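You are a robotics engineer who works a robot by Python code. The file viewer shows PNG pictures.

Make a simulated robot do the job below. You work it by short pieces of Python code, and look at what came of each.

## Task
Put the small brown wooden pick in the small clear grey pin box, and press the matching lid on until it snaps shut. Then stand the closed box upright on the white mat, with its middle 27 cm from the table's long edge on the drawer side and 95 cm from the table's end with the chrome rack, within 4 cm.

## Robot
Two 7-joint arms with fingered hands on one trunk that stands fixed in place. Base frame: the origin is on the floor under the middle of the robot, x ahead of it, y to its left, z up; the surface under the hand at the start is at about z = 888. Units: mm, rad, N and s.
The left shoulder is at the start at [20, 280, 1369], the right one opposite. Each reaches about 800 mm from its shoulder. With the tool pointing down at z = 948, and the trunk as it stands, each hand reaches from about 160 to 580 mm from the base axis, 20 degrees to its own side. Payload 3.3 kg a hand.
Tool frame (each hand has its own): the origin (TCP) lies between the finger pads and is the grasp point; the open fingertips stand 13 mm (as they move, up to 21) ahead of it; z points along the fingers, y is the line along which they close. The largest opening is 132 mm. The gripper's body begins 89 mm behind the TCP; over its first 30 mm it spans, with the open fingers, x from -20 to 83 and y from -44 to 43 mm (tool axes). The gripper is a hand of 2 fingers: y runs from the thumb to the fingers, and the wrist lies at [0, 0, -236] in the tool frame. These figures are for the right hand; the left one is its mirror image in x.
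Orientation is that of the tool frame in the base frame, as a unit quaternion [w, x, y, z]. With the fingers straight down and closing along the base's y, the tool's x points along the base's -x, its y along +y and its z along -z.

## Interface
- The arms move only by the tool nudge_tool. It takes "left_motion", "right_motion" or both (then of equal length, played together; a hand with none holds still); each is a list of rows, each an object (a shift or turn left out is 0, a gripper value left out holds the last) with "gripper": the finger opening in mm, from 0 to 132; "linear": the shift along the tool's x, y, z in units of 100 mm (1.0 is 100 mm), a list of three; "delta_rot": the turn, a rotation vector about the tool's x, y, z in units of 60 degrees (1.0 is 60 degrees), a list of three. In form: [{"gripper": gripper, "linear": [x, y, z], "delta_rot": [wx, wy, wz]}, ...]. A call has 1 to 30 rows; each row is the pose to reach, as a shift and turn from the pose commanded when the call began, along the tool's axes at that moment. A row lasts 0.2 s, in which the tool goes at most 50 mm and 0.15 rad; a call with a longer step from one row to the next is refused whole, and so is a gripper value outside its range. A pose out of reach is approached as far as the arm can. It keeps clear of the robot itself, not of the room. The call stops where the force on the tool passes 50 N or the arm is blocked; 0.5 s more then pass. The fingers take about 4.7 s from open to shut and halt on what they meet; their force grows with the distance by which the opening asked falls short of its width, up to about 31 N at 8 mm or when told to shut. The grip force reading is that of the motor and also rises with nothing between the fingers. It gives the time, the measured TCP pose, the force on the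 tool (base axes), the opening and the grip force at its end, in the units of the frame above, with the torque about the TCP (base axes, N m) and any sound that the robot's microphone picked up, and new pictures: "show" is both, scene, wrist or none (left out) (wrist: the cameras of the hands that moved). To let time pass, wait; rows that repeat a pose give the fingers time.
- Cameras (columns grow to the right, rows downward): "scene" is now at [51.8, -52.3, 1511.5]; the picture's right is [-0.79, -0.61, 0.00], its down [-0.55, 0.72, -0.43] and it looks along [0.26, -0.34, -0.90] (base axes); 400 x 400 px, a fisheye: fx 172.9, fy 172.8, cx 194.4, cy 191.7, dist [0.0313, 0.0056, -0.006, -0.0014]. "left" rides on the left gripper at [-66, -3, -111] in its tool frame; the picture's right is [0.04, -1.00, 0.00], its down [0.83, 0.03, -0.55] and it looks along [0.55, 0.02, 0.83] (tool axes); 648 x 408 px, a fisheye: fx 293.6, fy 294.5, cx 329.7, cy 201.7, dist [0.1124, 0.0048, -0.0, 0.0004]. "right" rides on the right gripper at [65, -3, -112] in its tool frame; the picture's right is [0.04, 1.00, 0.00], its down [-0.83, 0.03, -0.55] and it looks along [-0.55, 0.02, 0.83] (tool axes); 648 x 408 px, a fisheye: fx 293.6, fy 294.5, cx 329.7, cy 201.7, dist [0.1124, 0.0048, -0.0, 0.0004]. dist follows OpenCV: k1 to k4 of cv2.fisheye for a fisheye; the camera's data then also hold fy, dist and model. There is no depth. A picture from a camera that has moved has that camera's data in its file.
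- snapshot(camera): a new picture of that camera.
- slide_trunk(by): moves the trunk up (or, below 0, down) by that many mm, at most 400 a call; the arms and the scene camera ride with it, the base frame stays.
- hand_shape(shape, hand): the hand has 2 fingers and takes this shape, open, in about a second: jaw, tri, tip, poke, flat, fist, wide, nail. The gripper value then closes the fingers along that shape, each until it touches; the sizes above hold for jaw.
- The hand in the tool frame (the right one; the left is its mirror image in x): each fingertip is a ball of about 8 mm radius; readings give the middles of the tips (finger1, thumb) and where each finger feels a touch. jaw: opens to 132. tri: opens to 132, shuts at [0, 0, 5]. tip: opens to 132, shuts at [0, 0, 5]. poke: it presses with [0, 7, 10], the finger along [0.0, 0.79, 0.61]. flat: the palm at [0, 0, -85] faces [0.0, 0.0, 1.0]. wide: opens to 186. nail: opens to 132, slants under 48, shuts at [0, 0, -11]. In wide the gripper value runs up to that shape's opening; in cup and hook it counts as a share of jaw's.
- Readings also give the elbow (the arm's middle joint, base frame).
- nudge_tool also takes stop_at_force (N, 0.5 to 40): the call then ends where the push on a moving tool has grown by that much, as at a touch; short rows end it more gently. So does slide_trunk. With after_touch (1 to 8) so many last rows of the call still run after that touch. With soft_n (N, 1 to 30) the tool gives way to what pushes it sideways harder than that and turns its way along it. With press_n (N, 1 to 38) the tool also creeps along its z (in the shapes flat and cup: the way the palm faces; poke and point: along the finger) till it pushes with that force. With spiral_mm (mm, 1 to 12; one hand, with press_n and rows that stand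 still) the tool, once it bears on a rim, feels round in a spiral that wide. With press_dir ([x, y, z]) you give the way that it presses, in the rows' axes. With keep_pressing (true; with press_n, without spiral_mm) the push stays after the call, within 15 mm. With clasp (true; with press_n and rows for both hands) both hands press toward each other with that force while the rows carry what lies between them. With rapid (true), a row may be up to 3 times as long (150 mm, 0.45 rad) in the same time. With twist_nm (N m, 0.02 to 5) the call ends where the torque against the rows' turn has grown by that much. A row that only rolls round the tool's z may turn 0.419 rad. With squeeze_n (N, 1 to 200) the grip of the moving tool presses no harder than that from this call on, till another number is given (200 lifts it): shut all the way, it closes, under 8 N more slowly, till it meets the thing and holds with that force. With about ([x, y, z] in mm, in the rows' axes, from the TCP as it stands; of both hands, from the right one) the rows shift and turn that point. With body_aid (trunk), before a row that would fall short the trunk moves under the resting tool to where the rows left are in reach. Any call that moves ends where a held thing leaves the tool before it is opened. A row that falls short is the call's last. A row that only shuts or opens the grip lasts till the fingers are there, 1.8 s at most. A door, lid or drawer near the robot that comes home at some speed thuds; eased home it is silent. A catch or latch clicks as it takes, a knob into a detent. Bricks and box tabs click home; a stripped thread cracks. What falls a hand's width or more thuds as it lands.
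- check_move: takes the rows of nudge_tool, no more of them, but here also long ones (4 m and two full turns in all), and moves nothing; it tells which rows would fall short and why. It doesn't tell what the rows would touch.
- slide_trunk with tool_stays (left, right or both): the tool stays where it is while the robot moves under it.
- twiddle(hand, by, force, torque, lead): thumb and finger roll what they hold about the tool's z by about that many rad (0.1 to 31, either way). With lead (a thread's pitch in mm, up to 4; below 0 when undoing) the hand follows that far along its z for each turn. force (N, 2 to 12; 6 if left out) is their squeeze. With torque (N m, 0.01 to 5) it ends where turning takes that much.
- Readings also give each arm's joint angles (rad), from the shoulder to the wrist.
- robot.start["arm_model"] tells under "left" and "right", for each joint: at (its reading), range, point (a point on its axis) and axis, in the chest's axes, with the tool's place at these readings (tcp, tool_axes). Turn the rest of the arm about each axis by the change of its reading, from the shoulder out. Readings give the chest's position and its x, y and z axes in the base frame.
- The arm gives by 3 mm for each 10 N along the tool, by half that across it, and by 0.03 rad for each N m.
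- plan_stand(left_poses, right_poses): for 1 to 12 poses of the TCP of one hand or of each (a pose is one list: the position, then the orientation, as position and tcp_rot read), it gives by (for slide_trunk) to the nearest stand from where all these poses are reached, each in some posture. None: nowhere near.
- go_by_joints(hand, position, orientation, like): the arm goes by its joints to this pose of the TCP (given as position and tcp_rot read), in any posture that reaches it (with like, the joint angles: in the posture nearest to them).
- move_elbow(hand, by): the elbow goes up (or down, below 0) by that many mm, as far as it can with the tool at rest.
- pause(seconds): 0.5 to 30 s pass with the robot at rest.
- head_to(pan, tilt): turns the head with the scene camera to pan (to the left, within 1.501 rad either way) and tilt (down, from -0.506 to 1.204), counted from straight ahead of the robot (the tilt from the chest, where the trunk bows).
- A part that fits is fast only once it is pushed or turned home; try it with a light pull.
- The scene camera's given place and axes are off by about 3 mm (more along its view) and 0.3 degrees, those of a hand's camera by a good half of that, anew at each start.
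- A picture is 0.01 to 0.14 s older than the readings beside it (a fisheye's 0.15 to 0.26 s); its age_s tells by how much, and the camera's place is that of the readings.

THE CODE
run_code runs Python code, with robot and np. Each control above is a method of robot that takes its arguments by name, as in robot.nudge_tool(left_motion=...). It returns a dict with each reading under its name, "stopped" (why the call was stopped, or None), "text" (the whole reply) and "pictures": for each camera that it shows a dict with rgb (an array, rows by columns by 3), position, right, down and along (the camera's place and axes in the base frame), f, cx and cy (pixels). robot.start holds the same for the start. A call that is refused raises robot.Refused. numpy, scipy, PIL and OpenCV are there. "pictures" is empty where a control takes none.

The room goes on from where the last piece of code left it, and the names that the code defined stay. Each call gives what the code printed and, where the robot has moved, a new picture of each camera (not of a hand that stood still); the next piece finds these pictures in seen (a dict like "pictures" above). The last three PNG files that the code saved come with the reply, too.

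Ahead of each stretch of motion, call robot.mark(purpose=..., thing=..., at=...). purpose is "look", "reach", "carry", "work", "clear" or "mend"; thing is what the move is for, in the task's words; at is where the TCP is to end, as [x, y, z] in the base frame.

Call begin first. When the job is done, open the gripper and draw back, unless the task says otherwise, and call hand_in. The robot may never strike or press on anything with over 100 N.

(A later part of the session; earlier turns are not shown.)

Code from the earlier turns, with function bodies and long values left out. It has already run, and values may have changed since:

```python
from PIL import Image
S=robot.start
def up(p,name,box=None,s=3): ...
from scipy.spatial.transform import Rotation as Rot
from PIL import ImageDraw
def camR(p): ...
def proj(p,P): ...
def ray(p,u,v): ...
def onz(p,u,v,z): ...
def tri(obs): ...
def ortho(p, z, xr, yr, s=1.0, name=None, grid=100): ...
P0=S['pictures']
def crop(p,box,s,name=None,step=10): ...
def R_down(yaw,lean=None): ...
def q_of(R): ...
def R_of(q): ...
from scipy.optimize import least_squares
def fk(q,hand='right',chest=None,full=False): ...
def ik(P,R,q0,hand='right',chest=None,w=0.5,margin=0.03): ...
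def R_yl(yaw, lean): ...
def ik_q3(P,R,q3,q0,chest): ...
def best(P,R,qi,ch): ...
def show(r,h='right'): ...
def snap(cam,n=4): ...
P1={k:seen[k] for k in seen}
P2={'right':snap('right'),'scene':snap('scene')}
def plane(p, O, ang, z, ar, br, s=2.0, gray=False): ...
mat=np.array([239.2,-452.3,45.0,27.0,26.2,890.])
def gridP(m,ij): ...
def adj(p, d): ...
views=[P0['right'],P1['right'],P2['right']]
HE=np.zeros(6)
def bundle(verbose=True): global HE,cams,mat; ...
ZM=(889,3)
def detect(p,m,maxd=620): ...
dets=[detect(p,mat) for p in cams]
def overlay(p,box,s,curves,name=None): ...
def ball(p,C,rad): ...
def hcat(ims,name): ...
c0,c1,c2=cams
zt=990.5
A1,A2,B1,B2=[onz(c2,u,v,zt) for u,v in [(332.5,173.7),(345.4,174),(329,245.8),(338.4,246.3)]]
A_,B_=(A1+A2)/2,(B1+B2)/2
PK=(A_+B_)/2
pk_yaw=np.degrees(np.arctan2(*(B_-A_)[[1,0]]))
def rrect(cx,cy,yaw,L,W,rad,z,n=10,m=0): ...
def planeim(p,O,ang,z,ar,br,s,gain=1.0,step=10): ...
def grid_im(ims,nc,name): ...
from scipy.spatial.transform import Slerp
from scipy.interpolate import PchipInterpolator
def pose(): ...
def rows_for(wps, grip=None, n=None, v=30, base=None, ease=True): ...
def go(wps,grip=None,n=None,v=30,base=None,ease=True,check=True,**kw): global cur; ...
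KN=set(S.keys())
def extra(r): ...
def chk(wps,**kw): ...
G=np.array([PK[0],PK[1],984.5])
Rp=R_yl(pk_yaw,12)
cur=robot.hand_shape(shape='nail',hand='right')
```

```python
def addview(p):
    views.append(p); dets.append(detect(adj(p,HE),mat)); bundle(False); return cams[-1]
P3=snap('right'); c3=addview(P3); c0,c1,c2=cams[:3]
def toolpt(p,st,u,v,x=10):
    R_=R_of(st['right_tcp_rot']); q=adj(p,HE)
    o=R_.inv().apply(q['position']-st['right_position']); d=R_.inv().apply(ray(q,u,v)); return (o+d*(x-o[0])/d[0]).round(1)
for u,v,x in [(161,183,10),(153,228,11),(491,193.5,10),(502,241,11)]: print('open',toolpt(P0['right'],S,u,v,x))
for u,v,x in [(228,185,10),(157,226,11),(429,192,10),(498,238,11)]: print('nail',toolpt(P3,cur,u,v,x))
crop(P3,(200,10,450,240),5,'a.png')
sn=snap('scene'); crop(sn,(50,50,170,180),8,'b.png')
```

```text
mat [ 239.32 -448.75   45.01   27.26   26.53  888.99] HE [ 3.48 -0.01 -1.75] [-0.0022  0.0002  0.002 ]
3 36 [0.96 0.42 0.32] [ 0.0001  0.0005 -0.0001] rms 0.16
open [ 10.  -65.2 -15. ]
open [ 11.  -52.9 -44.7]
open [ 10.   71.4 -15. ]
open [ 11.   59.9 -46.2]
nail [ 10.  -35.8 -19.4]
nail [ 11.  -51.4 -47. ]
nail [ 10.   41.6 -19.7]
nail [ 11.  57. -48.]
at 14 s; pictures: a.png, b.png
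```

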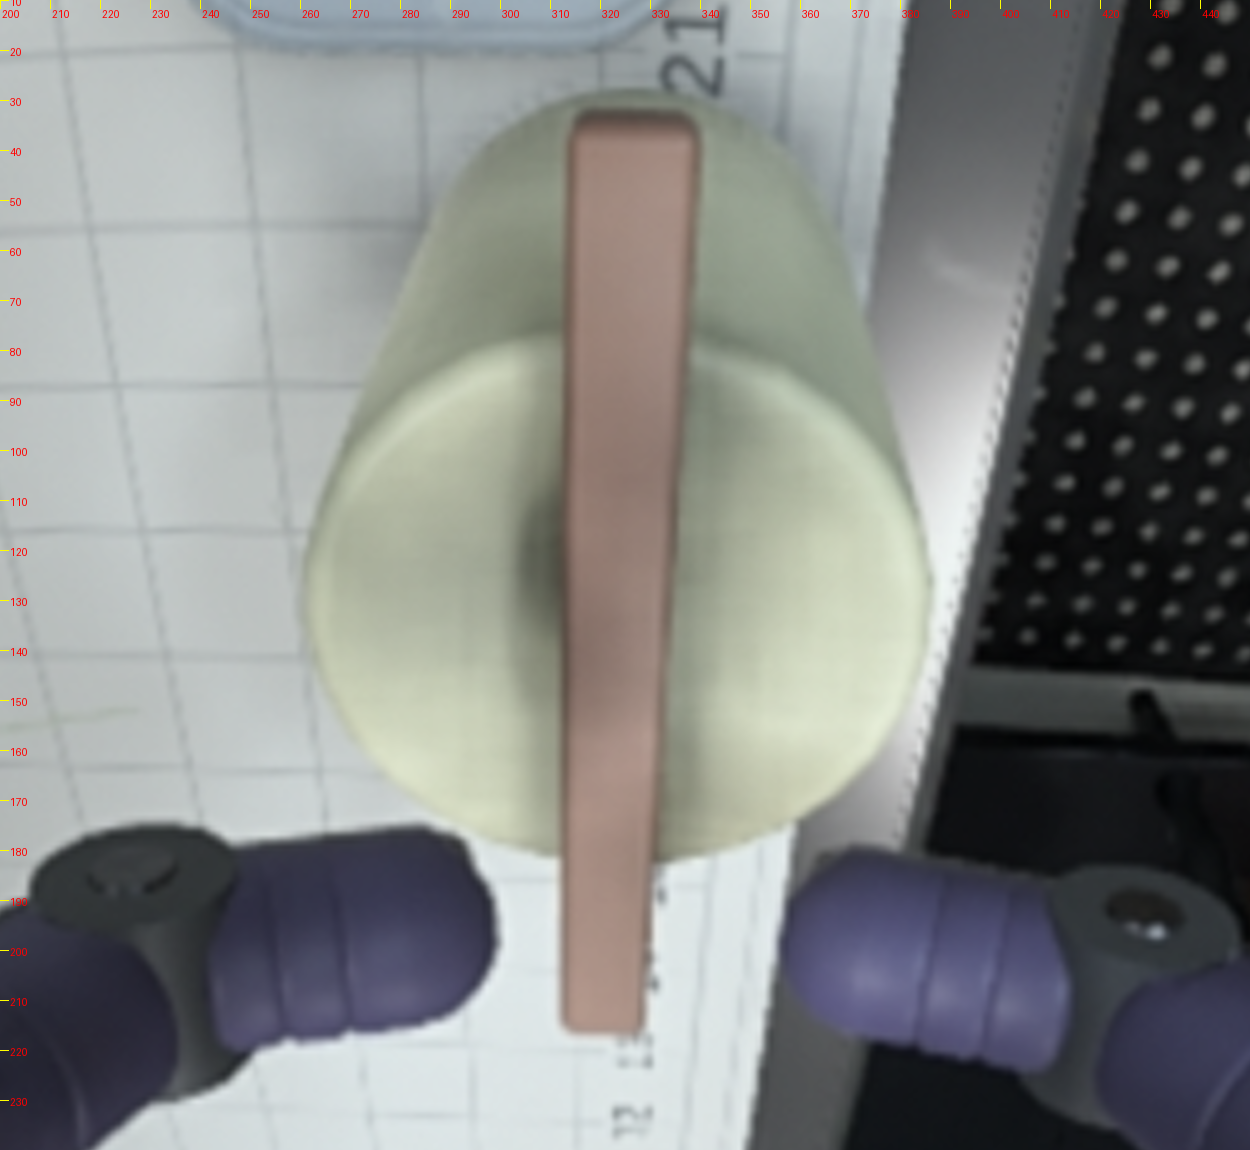

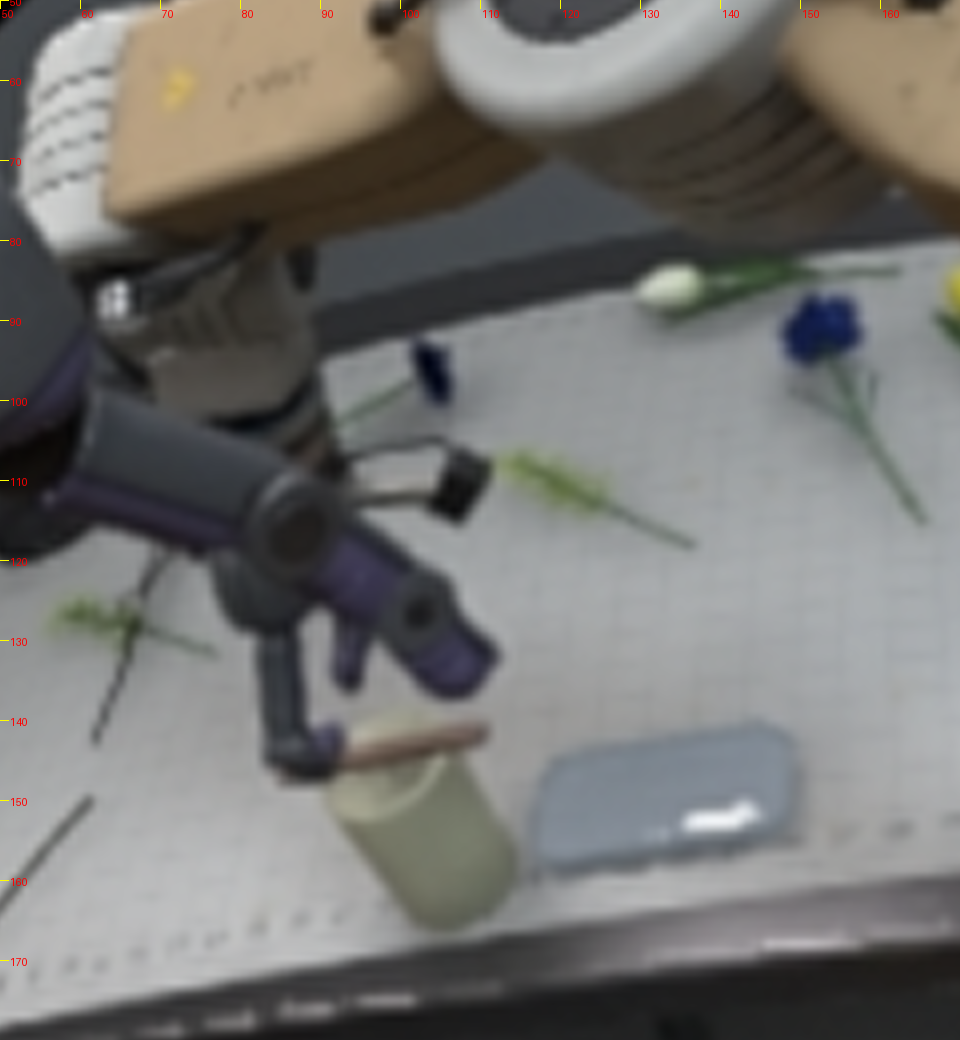

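```python
tips0=R_of(S['right_tcp_rot']).apply([[0,74,5.3],[0,-74.5,5.3]])+S['right_position']
# camera in tool frame from each reading
def cam_in_tool(p,st):
    R_=R_of(st['right_tcp_rot']); return R_.inv().apply(p['position']-np.array(st['right_position'])).round(2),R_.inv().apply(camR(p)).round(4)
print(cam_in_tool(P0['right'],S)); print(cam_in_tool(P3,cur))
def bundle(verbose=True,sp=2.0,sr=0.005):
    global HE,mat,cams
    N=len(views)
    def f(x):
        m=x[:6]; he=x[6:12]; res=[(he[:3]-HE0[:3])/0.5,(he[3:]-HE0[3:])/0.002,[(m[5]-ZM[0])/ZM[1]]]
        for k in range(N):
            d=x[12+6*k:18+6*k]; res+= [d[:3]/sp,d[3:]/sr]
            if len(dets[k]): res.append(((proj(adj(views[k],he+d),gridP(m,dets[k][:,:2]))-dets[k][:,2:])/0.3).ravel())
        return np.concatenate(res)
    s=least_squares(f,np.r_[mat,HE,np.zeros(6*N)],loss='soft_l1',x_scale='jac'); x=s.x
    mat=x[:6]; HE=x[6:12]; cams=[adj(views[k],HE+x[12+6*k:18+6*k]) for k in range(N)]
    print('mat',mat.round(2),'HE',HE[:3].round(2),HE[3:].round(4))
    for k in range(N):
        if verbose or k==N-1: print(k,len(dets[k]),(x[12+6*k:15+6*k]@camR(views[k])).round(2),(x[15+6*k:18+6*k]@camR(views[k])).round(4),'rms',np.sqrt(np.mean((proj(cams[k],gridP(mat,dets[k][:,:2]))-dets[k][:,2:])**2)).round(2) if len(dets[k]) else None)
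HE0=np.array([-0.1,-1.25,-5.3,-0.0022,0.0021,-0.0007])
dets[3]=detect(cams[3],mat); bundle(); dets[3]=detect(cams[3],mat); bundle()
c0,c1,c2,c3=cams
print(tri([(c0,443.3,266.8),(c2,338.8,173.7),(c3,326.8,35.5)]))
print(tri([(c2,333.7,246.1),(c3,320.3,216.4)]))
```

```text
(array([  67.02,   -2.08, -110.47]), array([[ 0.0407,  0.9992, -0.0014],
       [-0.8318,  0.0331, -0.5541],
       [-0.5537,  0.0238,  0.8324]]))
(array([  65.55,   -2.6 , -112.38]), array([[ 4.010e-02,  9.992e-01,  2.000e-04],
       [-8.328e-01,  3.360e-02, -5.524e-01],
       [-5.520e-01,  2.200e-02,  8.335e-01]]))
mat [ 237.3  -453.48   45.14   27.43   26.71  888.93] HE [-0.08 -1.21 -5.28] [-0.0024  0.0017 -0.0004]
0 98 [ 0.51 -0.05 -0.35] [-0.001  -0.0008 -0.0013] rms 0.18
1 111 [ 0.22 -0.44 -0.03] [-0.0004 -0.0015 -0.0004] rms 0.17
2 151 [-0.24 -1.73  1.05] [-0.0001  0.0018 -0.0015] rms 0.23
3 93 [-1.92  3.21 -0.47] [ 0.0002 -0.0006  0.0007] rms 0.18
mat [ 237.3  -453.47   45.14   27.43   26.71  888.95] HE [-0.08 -1.21 -5.28] [-0.0024  0.0017 -0.0004]
0 98 [ 0.51 -0.06 -0.36] [-0.001  -0.0009 -0.0013] rms 0.18
1 111 [ 0.22 -0.45 -0.03] [-0.0004 -0.0016 -0.0003] rms 0.17
2 151 [-0.27 -1.74  1.04] [-0.0001  0.0017 -0.0015] rms 0.23
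3 92 [-1.92  3.26 -0.46] [ 0.     -0.0005  0.0006] rms 0.18
(array([ 530.97458074, -187.22939278,  994.00304617]), [array([-0.4,  0. ]), array([0.4, 0.2]), array([0.3, 0.5])])
(array([ 606.50991879, -111.69422613,  995.7160551 ]), [array([ 0., -0.]), array([-0.1,  0. ])])
at 14 s; pictures: none, as the robot has not moved
```

```python
pt=dict(P3); pt['position']=np.array([65.3,-2.7,-111.8]); pt['right'],pt['down'],pt['along']=np.array([[0.0404,0.9992,-0.0005],[-0.8323,0.0333,-0.5532],[-0.5528,0.0229,0.833]])
def camtool(p=None):
    q=adj(pt,HE)
    if p is not None: q['rgb']=p['rgb']
    return q
def true_pose(c):
    q=camtool(); Rm=camR(c).T@camR(q); return c['position']-Rm@q['position'],Rot.from_matrix(Rm)
q=camtool(P3); tp=np.array(cur['right_fingertips'])
i1=overlay(q,(250,160,410,230),7,[(ball(q,t,8),'red') for t in tp])
q=camtool(P2['right']); tp=np.array(S['right_fingertips'])
i2=overlay(q,(140,150,210,220),7,[(ball(q,t,8),'red') for t in tp]); i3=overlay(q,(445,160,515,230),7,[(ball(q,t,8),'red') for t in tp])
hcat([i2,i1,i3],'a.png')
zt=994.5
A1,A2,B1,B2=[onz(c3,u,v,zt) for u,v in [(314,35.3),(339.7,35.8),(312,216.3),(328.7,216.6)]]
A_,B_=(A1+A2)/2,(B1+B2)/2; PK=(A_+B_)/2; pk_yaw=np.degrees(np.arctan2(*(B_-A_)[[1,0]]))
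print('pick',PK.round(1),'len',np.linalg.norm(A_-B_).round(1),'w',np.linalg.norm(A1-A2).round(1),np.linalg.norm(B1-B2).round(1),'yaw',pk_yaw)
tpos,tR=true_pose(c3); print(tpos,q_of(tR),cur['right_position'])
print('tip mid',tpos+tR.apply([-0.2,0,-11]))
```

```text
pick [ 569.1 -149.1  994.5] len 108.5 w 10.3 10.6 yaw 45.10180703509842
[ 570.2767298  -142.42296302 1019.60742294] [0.09693804460690611, -0.3830524132459397, 0.9178229422123059, 0.03840456955881005] [572.5, -145.4, 1019.6]
tip mid [ 568.78053738 -143.87620328 1030.40971441]
at 14 s; pictures: none, as the robot has not moved
```

View /workdir/runs/start0/a.png

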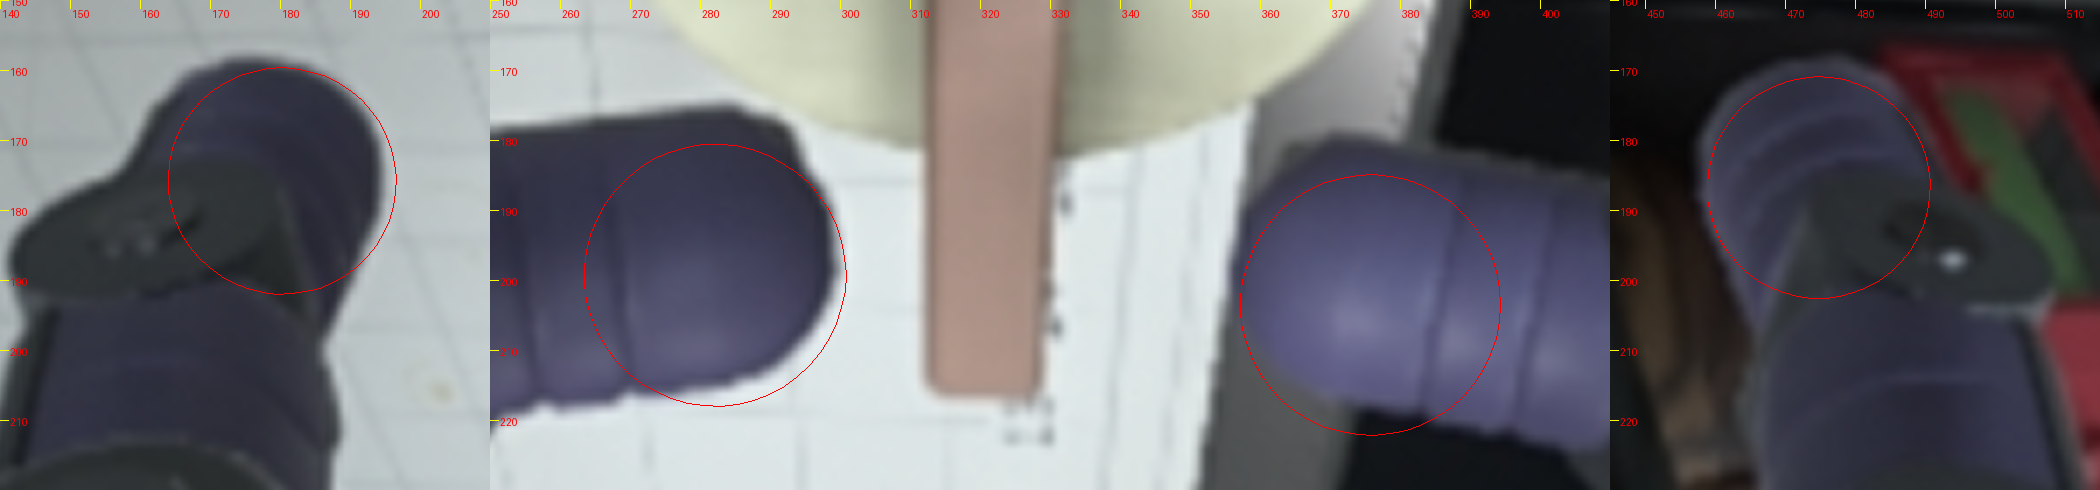

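```python
pt['position']=np.array([65.9,-1.9,-111.4])
tb=true_pose(c3); print(tb[0])
Rp=R_yl(pk_yaw,12)
G=np.array([PK[0],PK[1],988.5])
go([(G+[0,0,4],Rp)],grip=21,n=5,base=tb)
```

```text
[ 571.19844509 -142.62631957 1020.12615895]
t 15.1 stopped None pos [570.5, -149.9, 991.0] rot [0.096, -0.383, 0.918, 0.043] F [0.0, 0.2, 0.0] M [0.01, -0.01, 0.0] open 20.5 grip 0.1 q [1.728, -0.035, -2.238, 0.63, -1.004, 0.627, 0.077] chest [6.1, -0.4, 1286.9]
tips [[-0.4, 17.8, -10.2], [-1.0, -19.4, -12.1]] {"right joints allow a turn about the tool's z of": [3.142, -3.491]}
at 15 s; pictures: scene, right
```

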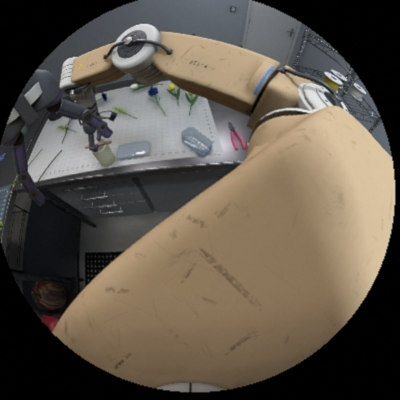

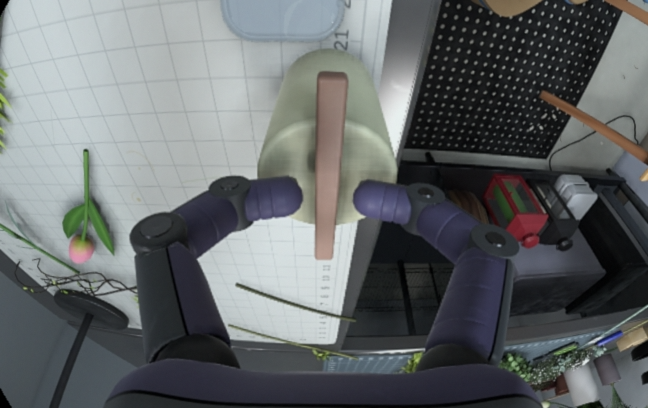

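```python
P4=snap('right',2); c4=addview(P4); print(true_pose(c4)[0])
dn=pose()[1].inv().apply([0,0,-1]).tolist()
cur=robot.nudge_tool(right_motion=[{}]*6,press_n=3,press_dir=dn); show(cur); extra(cur)
```

```text
mat [ 237.67 -454.09   45.1    27.49   26.77  888.11] HE [-0.07 -1.16 -5.27] [-0.0024  0.0016  0.    ]
4 75 [-1.93  1.39  0.79] [ 0.0017  0.0023 -0.0019] rms 0.19
[ 569.1477456  -149.82246759  992.75608623]
t 16.5 stopped None pos [569.5, -150.4, 985.5] rot [0.096, -0.383, 0.918, 0.043] F [0.6, 0.6, 1.4] M [-0.02, 0.0, 0.0] open 21.0 grip 0.0 q [1.714, -0.033, -2.236, 0.628, -0.995, 0.618, 0.077] chest [5.9, -0.5, 1286.9]
tips [[-0.4, 17.8, -10.2], [-1.0, -19.4, -12.1]] {'left_mean force': [0.23, 0.06, 0.06], 'right_mean force': [0.22, 0.22, 0.46], 'right_touch': [[5.3, 12.9, -3.3], [5.1, -12.7, -3.5]], "right joints allow a turn about the tool's z of": [3.142, -3.491]}
at 17 s; pictures: scene, right
```

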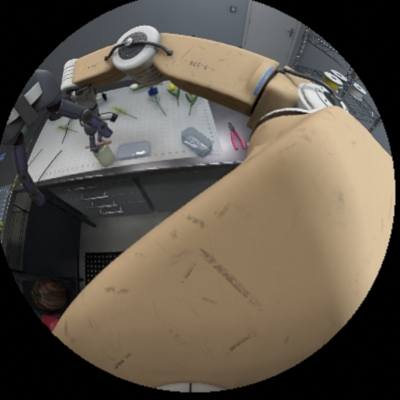

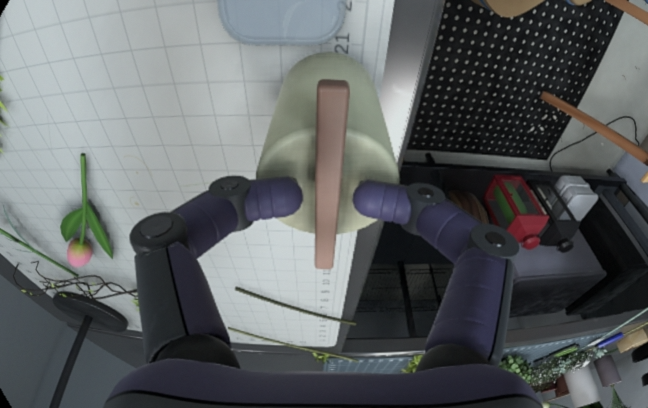

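```python
cur=robot.nudge_tool(right_motion=[{'gripper':0}]*4,press_n=2.5,press_dir=dn,squeeze_n=5); show(cur); extra(cur)
```

```text
t 18.4 stopped None pos [570.2, -152.5, 984.9] rot [0.096, -0.384, 0.917, 0.043] F [0.6, -0.4, 2.5] M [-0.02, 0.04, 0.02] open 9.4 grip 3.8 q [1.71, -0.038, -2.243, 0.62, -0.991, 0.623, 0.077] chest [5.7, -0.4, 1286.9]
tips [[0.2, 11.4, -11.8], [-0.4, -12.9, -11.8]] {'left_mean force': [-0.04, 0.15, -0.28], 'right_mean force': [-0.25, -0.25, 1.63], 'right_touch': [[0.8, 5.6, -10.4], [1.4, -6.0, -8.2]], "right joints allow a turn about the tool's z of": [3.142, -3.491]}
at 18 s; pictures: scene, right
```

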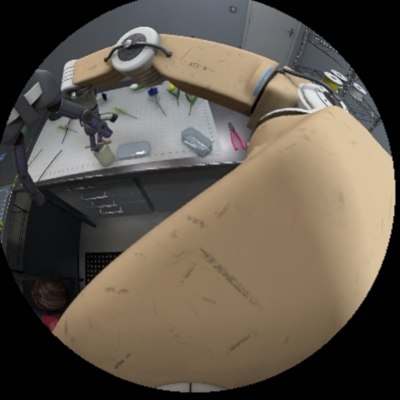

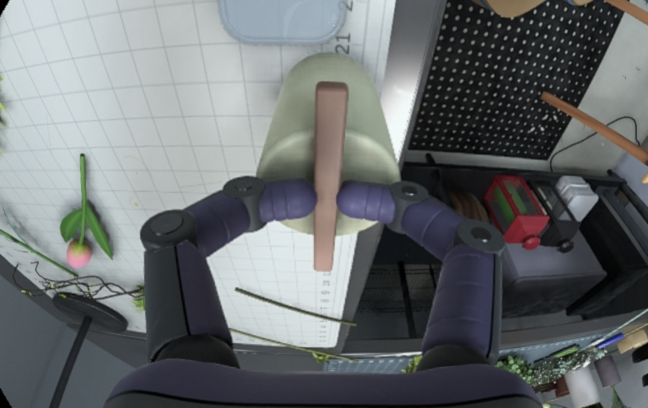

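```python
P5=seen['right']; st5=cur
robot.mark(purpose='carry',thing='small brown wooden pick',at=[322,-417,930])
p,R_=pose()
go([(p+[0,0,32],R_)],n=4,ease=False)
```

```text
t 19.5 stopped stopped in row 4 (right hand): the held thing left the tool; the commanded pose is now the measured one pos [570.1, -150.2, 1015.9] rot [0.096, -0.383, 0.918, 0.043] F [-0.5, -0.2, 0.3] M [0.0, 0.01, -0.03] open 0.4 grip 0.1 q [1.777, -0.038, -2.239, 0.637, -1.038, 0.661, 0.072] chest [6.0, -0.5, 1286.9]
tips [[0.1, 7.5, -10.9], [-0.4, -8.3, -11.0]] {"right joints allow a turn about the tool's z of": [3.142, -3.491], 'stopped in row 4 (right hand)': 'the held thing left the tool; the commanded pose is now the measured one'}
at 20 s; pictures: scene, right
```

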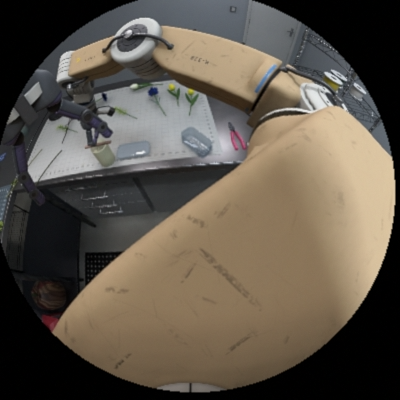

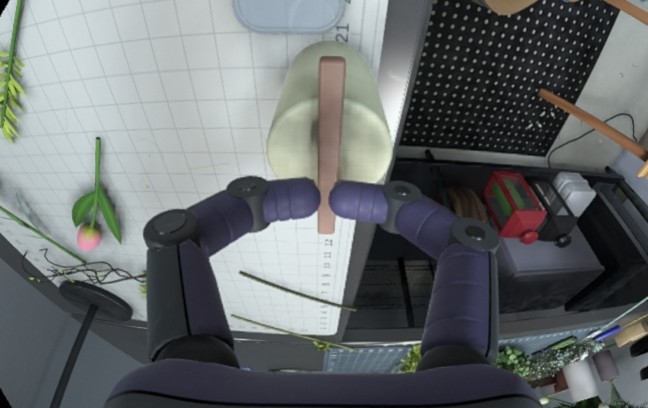

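```python
P6=snap('right',3); c6=addview(P6); print(true_pose(c6)[0])
grid_im([planeim(c,(569,-149),45,994,(-70,70),(-45,45),5) for c in (cams[3],cams[4],c6)],2,'a.png')
hcat([crop(P5,(270,70,390,280),5),crop(P6,(270,40,390,250),5)],'b.png')
print(tri([(cams[0],443.3,266.8),(cams[2],338.8,173.7),(cams[3],326.8,35.5)]))
print(tri([(cams[2],333.7,246.1),(cams[3],320.3,216.4)]))
```

```text
mat [ 237.96 -454.31   45.11   27.5    26.78  888.39] HE [-0.06 -1.15 -5.26] [-0.0026  0.0014  0.0001]
5 87 [-1.49 -0.43 -2.6 ] [ 0.001  -0.0023 -0.0027] rms 0.19
[ 570.08184914 -150.91002616 1013.14267446]
(array([ 532.52511453, -187.49866809,  993.66483338]), [array([-0.4,  0. ]), array([0.4, 0.1]), array([0.4, 0.5])])
(array([ 608.2928217 , -111.8095414 ,  995.41874336]), [array([ 0., -0.]), array([-0.1,  0. ])])
at 20 s; pictures: a.png, b.png
```

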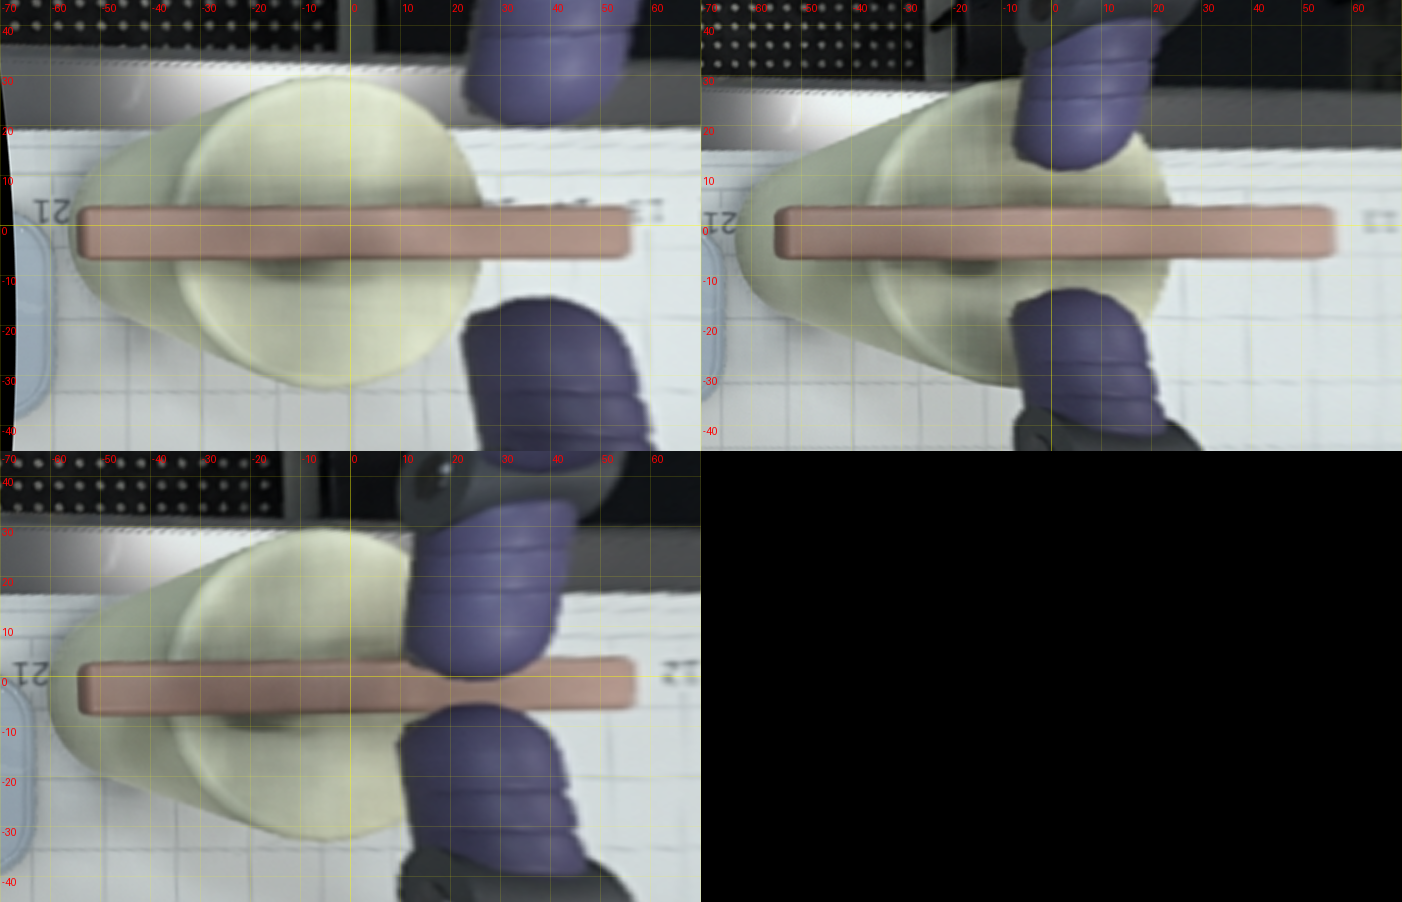

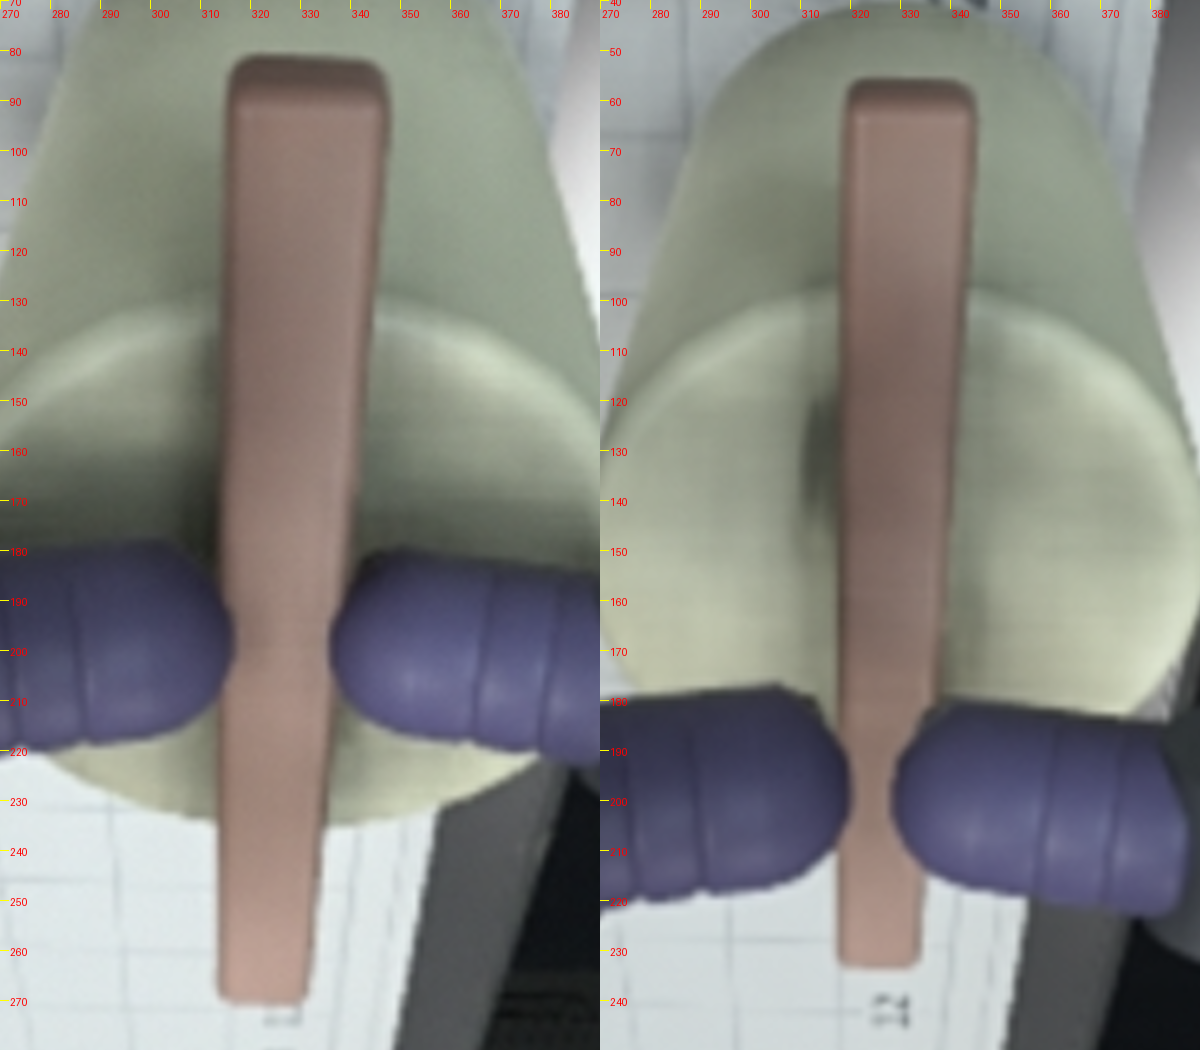

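```python
e45=np.array([np.cos(np.radians(45)),np.sin(np.radians(45)),0]); n45=np.array([-e45[1],e45[0],0])
G=np.array([569,-149,991.])+e45*(-41.5)+n45*(-2.5)
Rp=R_yl(45.6,4)
tb=true_pose(c6)
chk([(G+[0,0,26],Rp),(G,Rp)],base=tb,n=8)
robot.mark(purpose='mend',thing='small brown wooden pick',at=G.round(1).tolist())
cur=robot.hand_shape(shape='jaw',hand='right'); show(cur); extra(cur)
go([(G+[0,0,24],Rp)],grip=26,n=19,base=tb)
```

```text
every row is in reach
right fingertips at the last pose, as now bent (base frame): [[536.0, -175.0, 1004.0], [548.0, -186.0, 1004.0]]
t 20.4 stopped None pos [570.3, -150.3, 1015.9] rot [0.096, -0.383, 0.918, 0.043] F [-0.4, 0.3, 1.0] M [0.0, 0.0, 0.0] open 121.2 grip 0.0 q [1.777, -0.038, -2.241, 0.635, -1.037, 0.663, 0.07] chest [6.1, -0.5, 1286.9]
tips [[-0.3, 70.3, 6.1], [0.3, -71.1, 5.7]] {}
t 26.6 stopped None pos [541.2, -177.7, 1016.5] rot [0.031, -0.388, 0.921, 0.016] F [-0.3, 0.5, 0.0] M [0.05, -0.04, 0.01] open 25.8 grip 0.0 q [1.813, -0.056, -2.33, 0.665, -1.143, 0.745, 0.026] chest [6.1, -0.4, 1286.9]
tips [[-0.7, 21.4, 4.9], [-0.8, -22.2, 5.4]] {"right joints allow a turn about the tool's z of": [3.142, -3.316]}
at 27 s; pictures: scene, right
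```

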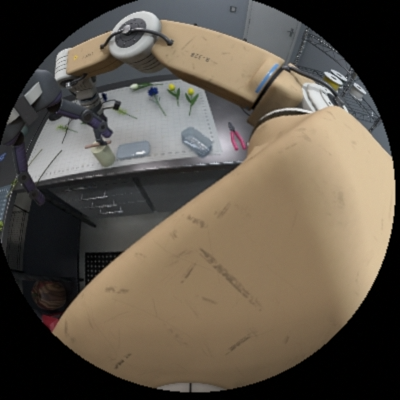

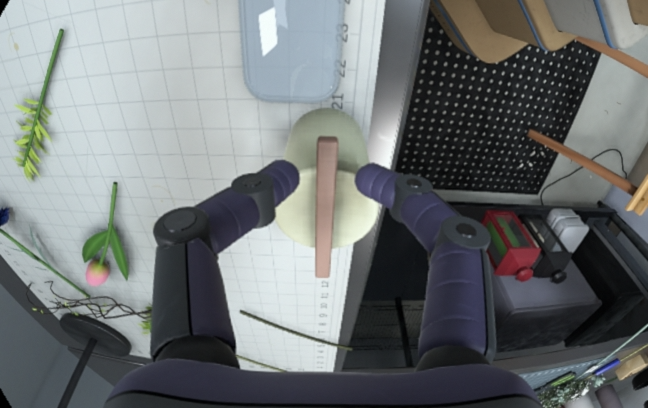

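```python
P7=snap('right',3); c7=addview(P7); tb=true_pose(c7); print(tb[0],q_of(tb[1]))
def toolpt(u,v,x=10):
    q=camtool(); d=ray(q,u,v); o=q['position']; return (o+d*(x-o[0])/d[0]).round(1)
for u,v,x in [(251,182,10),(178,221,11),(415,184,10),(465,231,11)]: print('jaw',toolpt(u,v,x))
Bc=np.array([569,-149,990.5])+e45*(-41.5)+n45*(-2.4)
Gt=Bc-Rp.apply([-0.3,-0.3,5.2])
print(Gt,Gt-tb[0])
planeim(c7,(569,-149),45,994,(-70,70),(-45,45),6).save('a7.png')
go([(Gt,Rp)],grip=23,n=5,base=tb)
P8=snap('right',3); c8=addview(P8); tb=true_pose(c8); print(tb[0],Gt-tb[0])
```

```text
mat [ 238.21 -454.69   45.12   27.52   26.81  888.08] HE [-0.05 -1.13 -5.25] [-0.0029  0.0012  0.0001]
6 76 [-1.25  0.65  0.36] [ 0.0049 -0.0054 -0.0021] rms 0.16
[ 541.90697879 -178.87887861 1018.24748624] [0.033905478550588695, -0.3878300301804851, 0.9209668663531877, 0.01607225230168891]
jaw [ 10.  -31.5 -13.2]
jaw [ 11.  -50.4 -41.8]
jaw [ 10.   36.5 -10.1]
jaw [ 11.   46.2 -42.2]
[ 540.67460391 -180.30507166  995.66640612] [ -1.23237488  -1.42619305 -22.58108012]
t 27.9 stopped None pos [540.7, -181.5, 995.4] rot [0.031, -0.389, 0.921, 0.013] F [0.0, -0.1, -1.0] M [-0.01, 0.01, 0.02] open 22.7 grip 0.2 q [1.768, -0.044, -2.307, 0.679, -1.121, 0.682, 0.038] chest [6.1, -0.6, 1286.9]
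tips [[0.3, 19.1, 4.0], [0.8, -20.1, 5.3]] {"right joints allow a turn about the tool's z of": [3.142, -3.316]}
mat [ 238.21 -454.91   45.12   27.54   26.83  887.64] HE [-0.06 -1.13 -5.26] [-0.0027  0.0012  0.0002]
7 80 [-0.55  0.23  1.76] [-0.0012  0.0027  0.    ] rms 0.17
[ 541.07839105 -180.84870122  996.34411851] [-0.40378714  0.54362956 -0.67771239]
at 28 s; pictures: scene, right, a7.png
```

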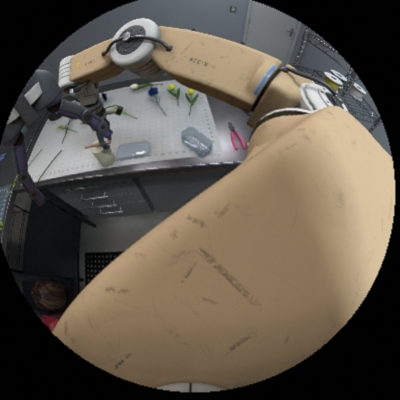

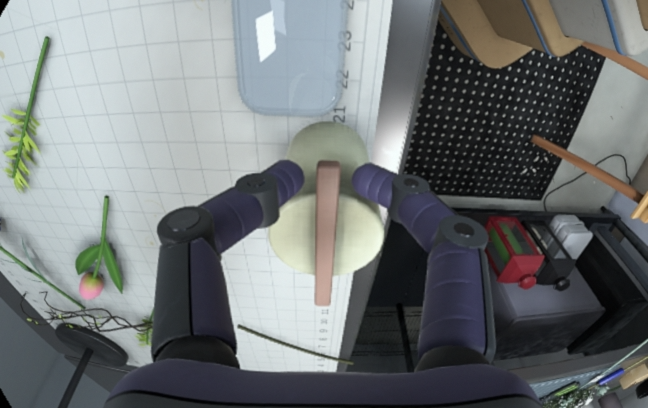

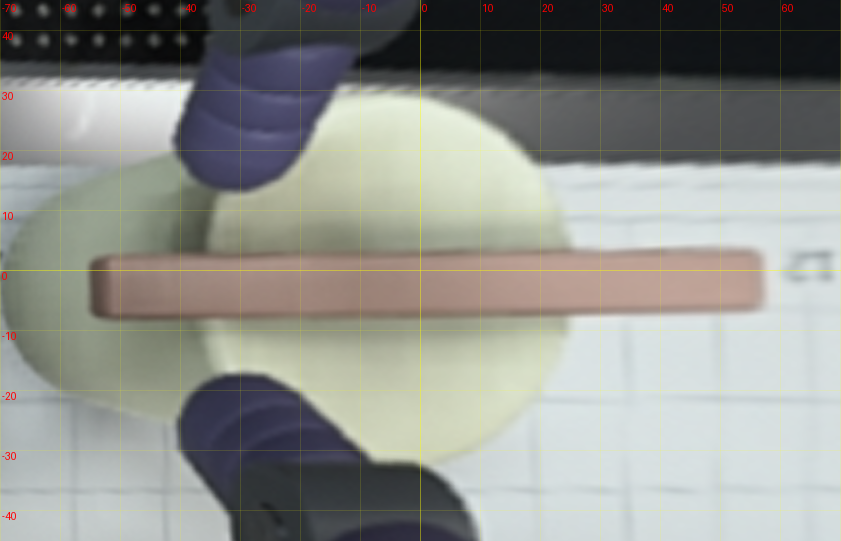

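```python
grid_im([planeim(cams[k],(569,-149),45,994,(-65,65),(-16,12),10,step=5) for k in (2,3,5,6,7)],1,'a8.png')
for k in (2,3,5,6,7):
    c=cams[k]['position']-[569,-149,994]; print(k,(c@e45).round(1),(c@n45).round(1),c[2].round(1))
```

```text
2 -219.9 -14.0 175.9
3 -85.0 -1.1 124.0
5 -92.4 -5.7 116.9
6 -118.3 -5.5 133.6
7 -119.4 -5.6 112.6
at 28 s; pictures: a8.png
```

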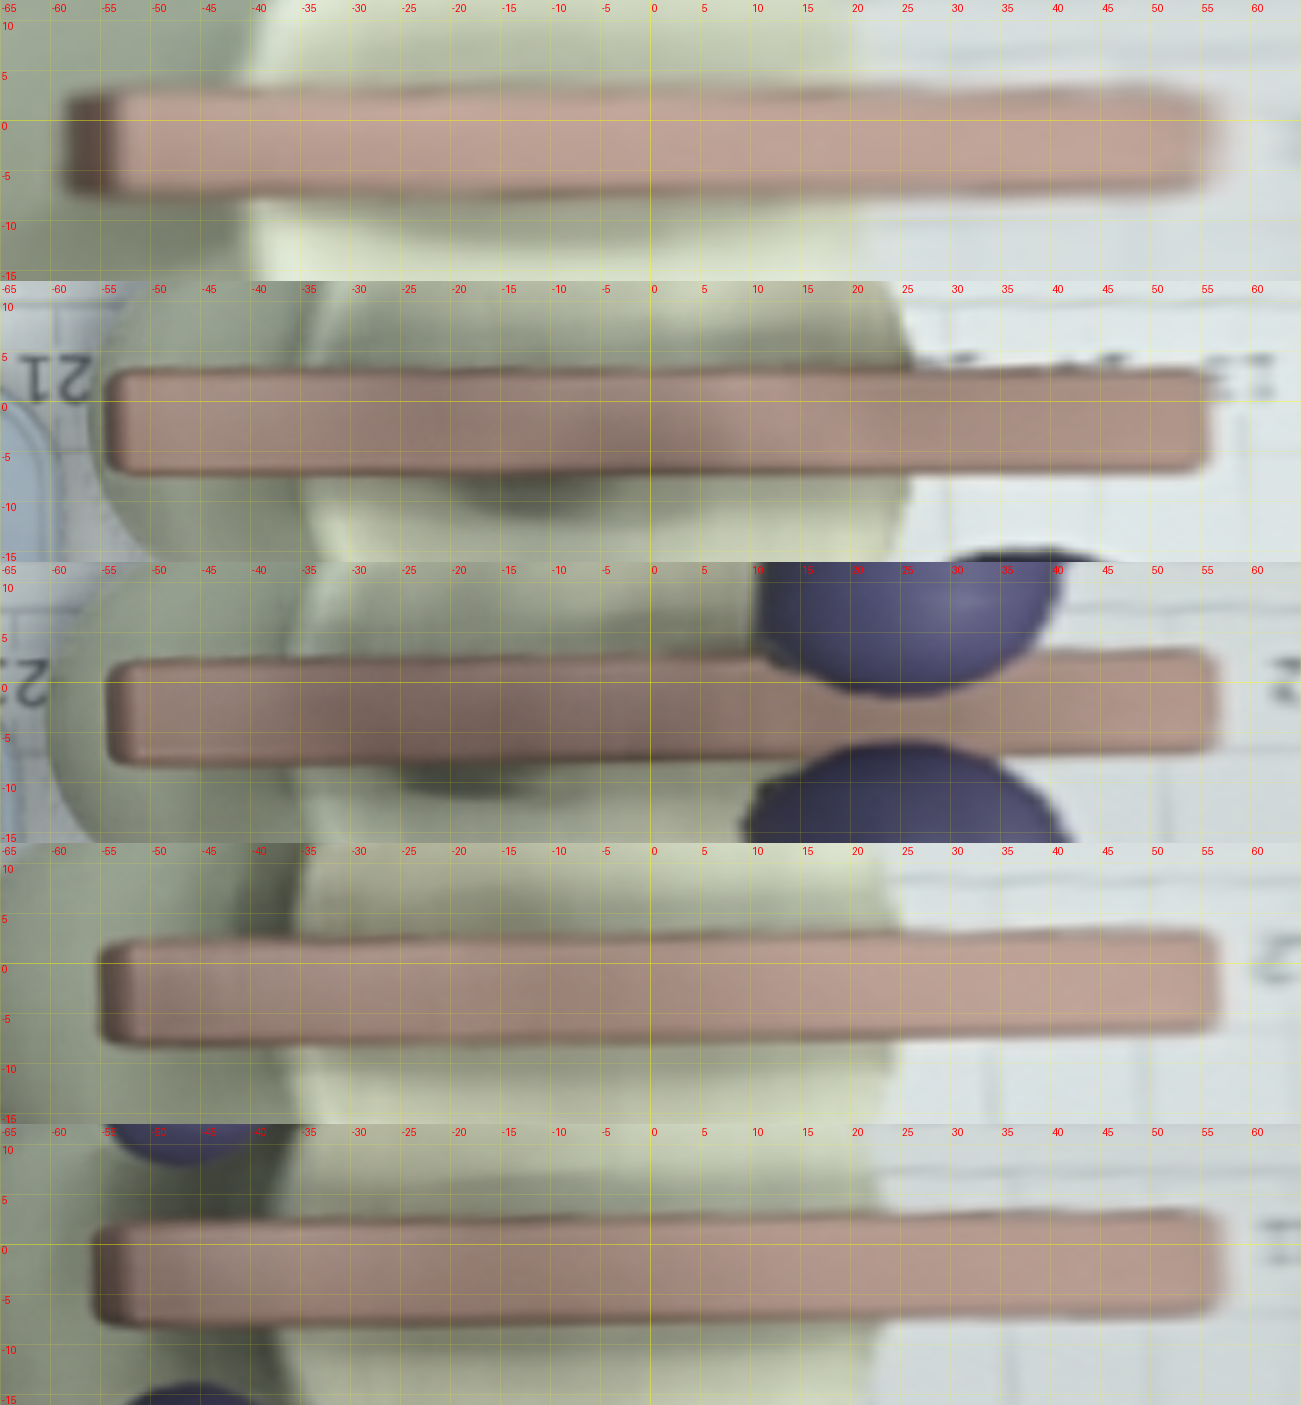

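```python
row={'linear':(tb[1].inv().apply([0,0,-1.3])/100).tolist()}
cur=robot.nudge_tool(right_motion=[dict(row,gripper=20),dict(row,gripper=0),dict(row,gripper=0),dict(row,gripper=0)],squeeze_n=12); show(cur); extra(cur)
```

```text
t 29.6 stopped None pos [540.8, -180.7, 993.8] rot [0.031, -0.388, 0.921, 0.013] F [-0.3, -0.1, 0.3] M [0.04, -0.01, -0.02] open 6.6 grip 12.2 q [1.766, -0.044, -2.307, 0.677, -1.119, 0.681, 0.038] chest [6.0, -0.5, 1286.9]
tips [[0.1, 10.6, 5.2], [-0.1, -10.7, 4.0]] {'left_mean force': [0.06, -0.18, 0.32], 'right_mean force': [-0.15, -0.15, 0.04], 'right_touch': [[0.5, 6.3, 4.4], [0.2, -4.4, 3.5]], "right joints allow a turn about the tool's z of": [3.142, -3.316]}
at 30 s; pictures: scene, right
```

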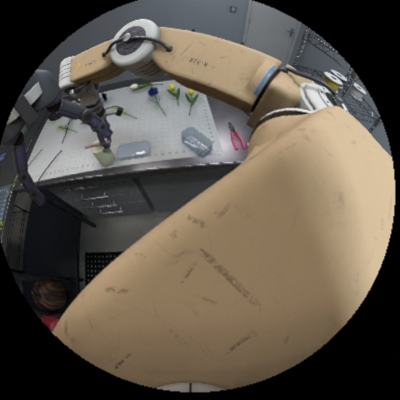

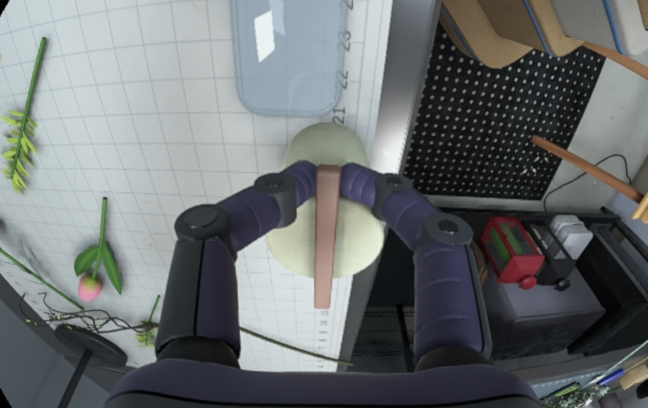

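```python
P9=snap('right',3); c9=addview(P9); tb9=true_pose(c9); print(tb9[0])
robot.mark(purpose='carry',thing='small brown wooden pick',at=[280,-412,925])
p,R_=pose()
go([(p+[0,0,22],R_)],n=4)
P10=snap('right',3)
hcat([crop(P9,(270,140,390,320),5),crop(P10,(270,140,390,320),5)],'a10.png')
```

```text
mat [ 238.27 -455.17   45.13   27.54   26.84  887.4 ] HE [-0.06 -1.11 -5.26] [-0.0026  0.0011  0.0002]
8 82 [-0.49  1.05  1.04] [-0.0006  0.0002 -0.0017] rms 0.16
[ 540.88668547 -180.57107358  993.4789286 ]
t 30.8 stopped None pos [541.1, -180.0, 1014.5] rot [0.031, -0.389, 0.921, 0.013] F [0.9, -0.1, -0.1] M [0.03, 0.02, 0.02] open 6.6 grip 12.8 q [1.812, -0.049, -2.314, 0.682, -1.147, 0.719, 0.028] chest [6.0, -0.5, 1286.9]
tips [[0.1, 10.6, 5.2], [-0.1, -10.7, 4.0]] {'right_touch': [[-0.3, 5.9, 3.8], [0.0, -5.1, 4.3]], "right joints allow a turn about the tool's z of": [3.142, -3.316]}
at 31 s; pictures: scene, right, a10.png
```

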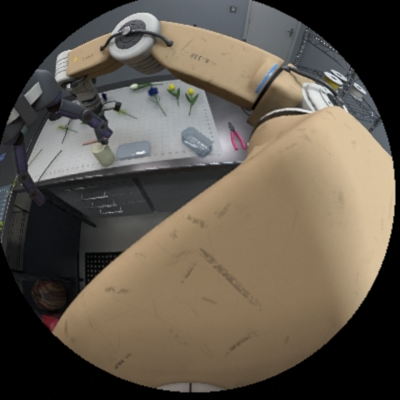

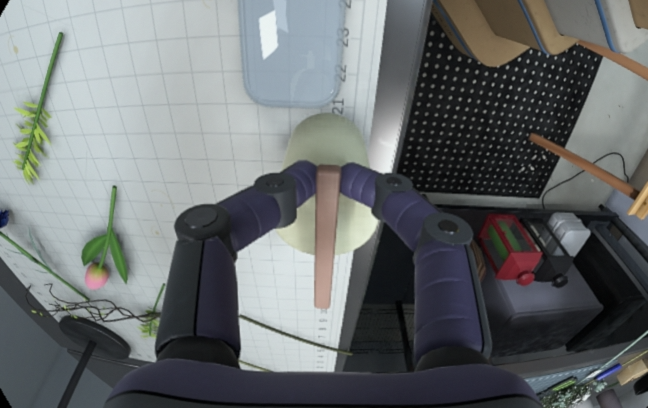

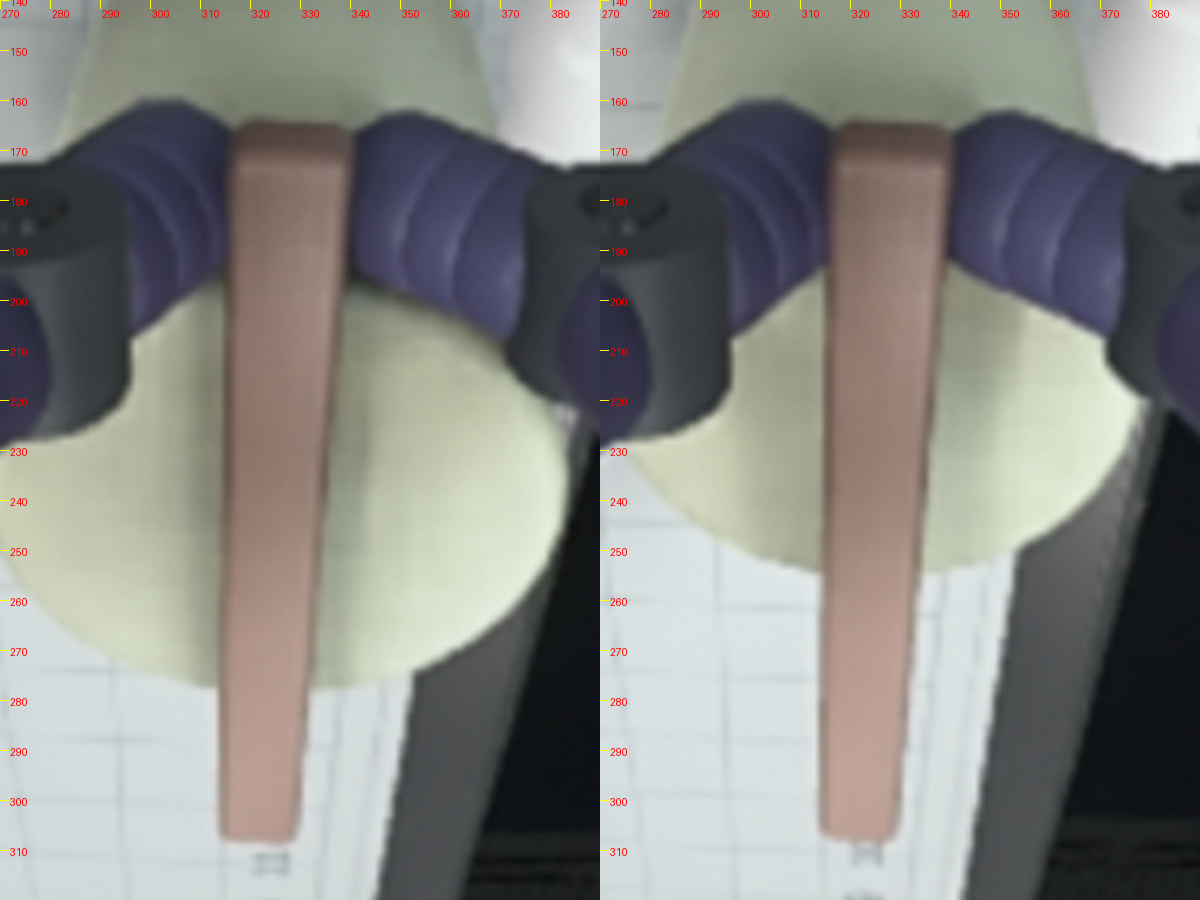

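```python
pkA=tb9[1].inv().apply(onz(c9,328.5,171.5,993.3)-tb9[0]); pkB=tb9[1].inv().apply(onz(c9,321.6,308.3,993.3)-tb9[0]); print('pick top ends in tool',pkA,pkB)
grid_im([planeim(p,(322,-420),-8,932,(-90,90),(-50,50),4,2) for p in (cams[0],cams[1])],2,'a11.png')
Rb=R_yl(-8,-12)
W=[([470,-262,1025],R_yl(30,2)),([281,-413,985],Rb)]
chk(W+[([281,-413,930],Rb)],n=24)
```

```text
pick top ends in tool [ 9.08880058  0.02185544 -0.42825006] [-99.41504769  -0.55630604   6.82571608]
every row is in reach
right fingertips at the last pose, as now bent (base frame): [[280.0, -402.0, 926.0], [278.0, -424.0, 927.0]]
at 31 s; pictures: scene, a11.png
```

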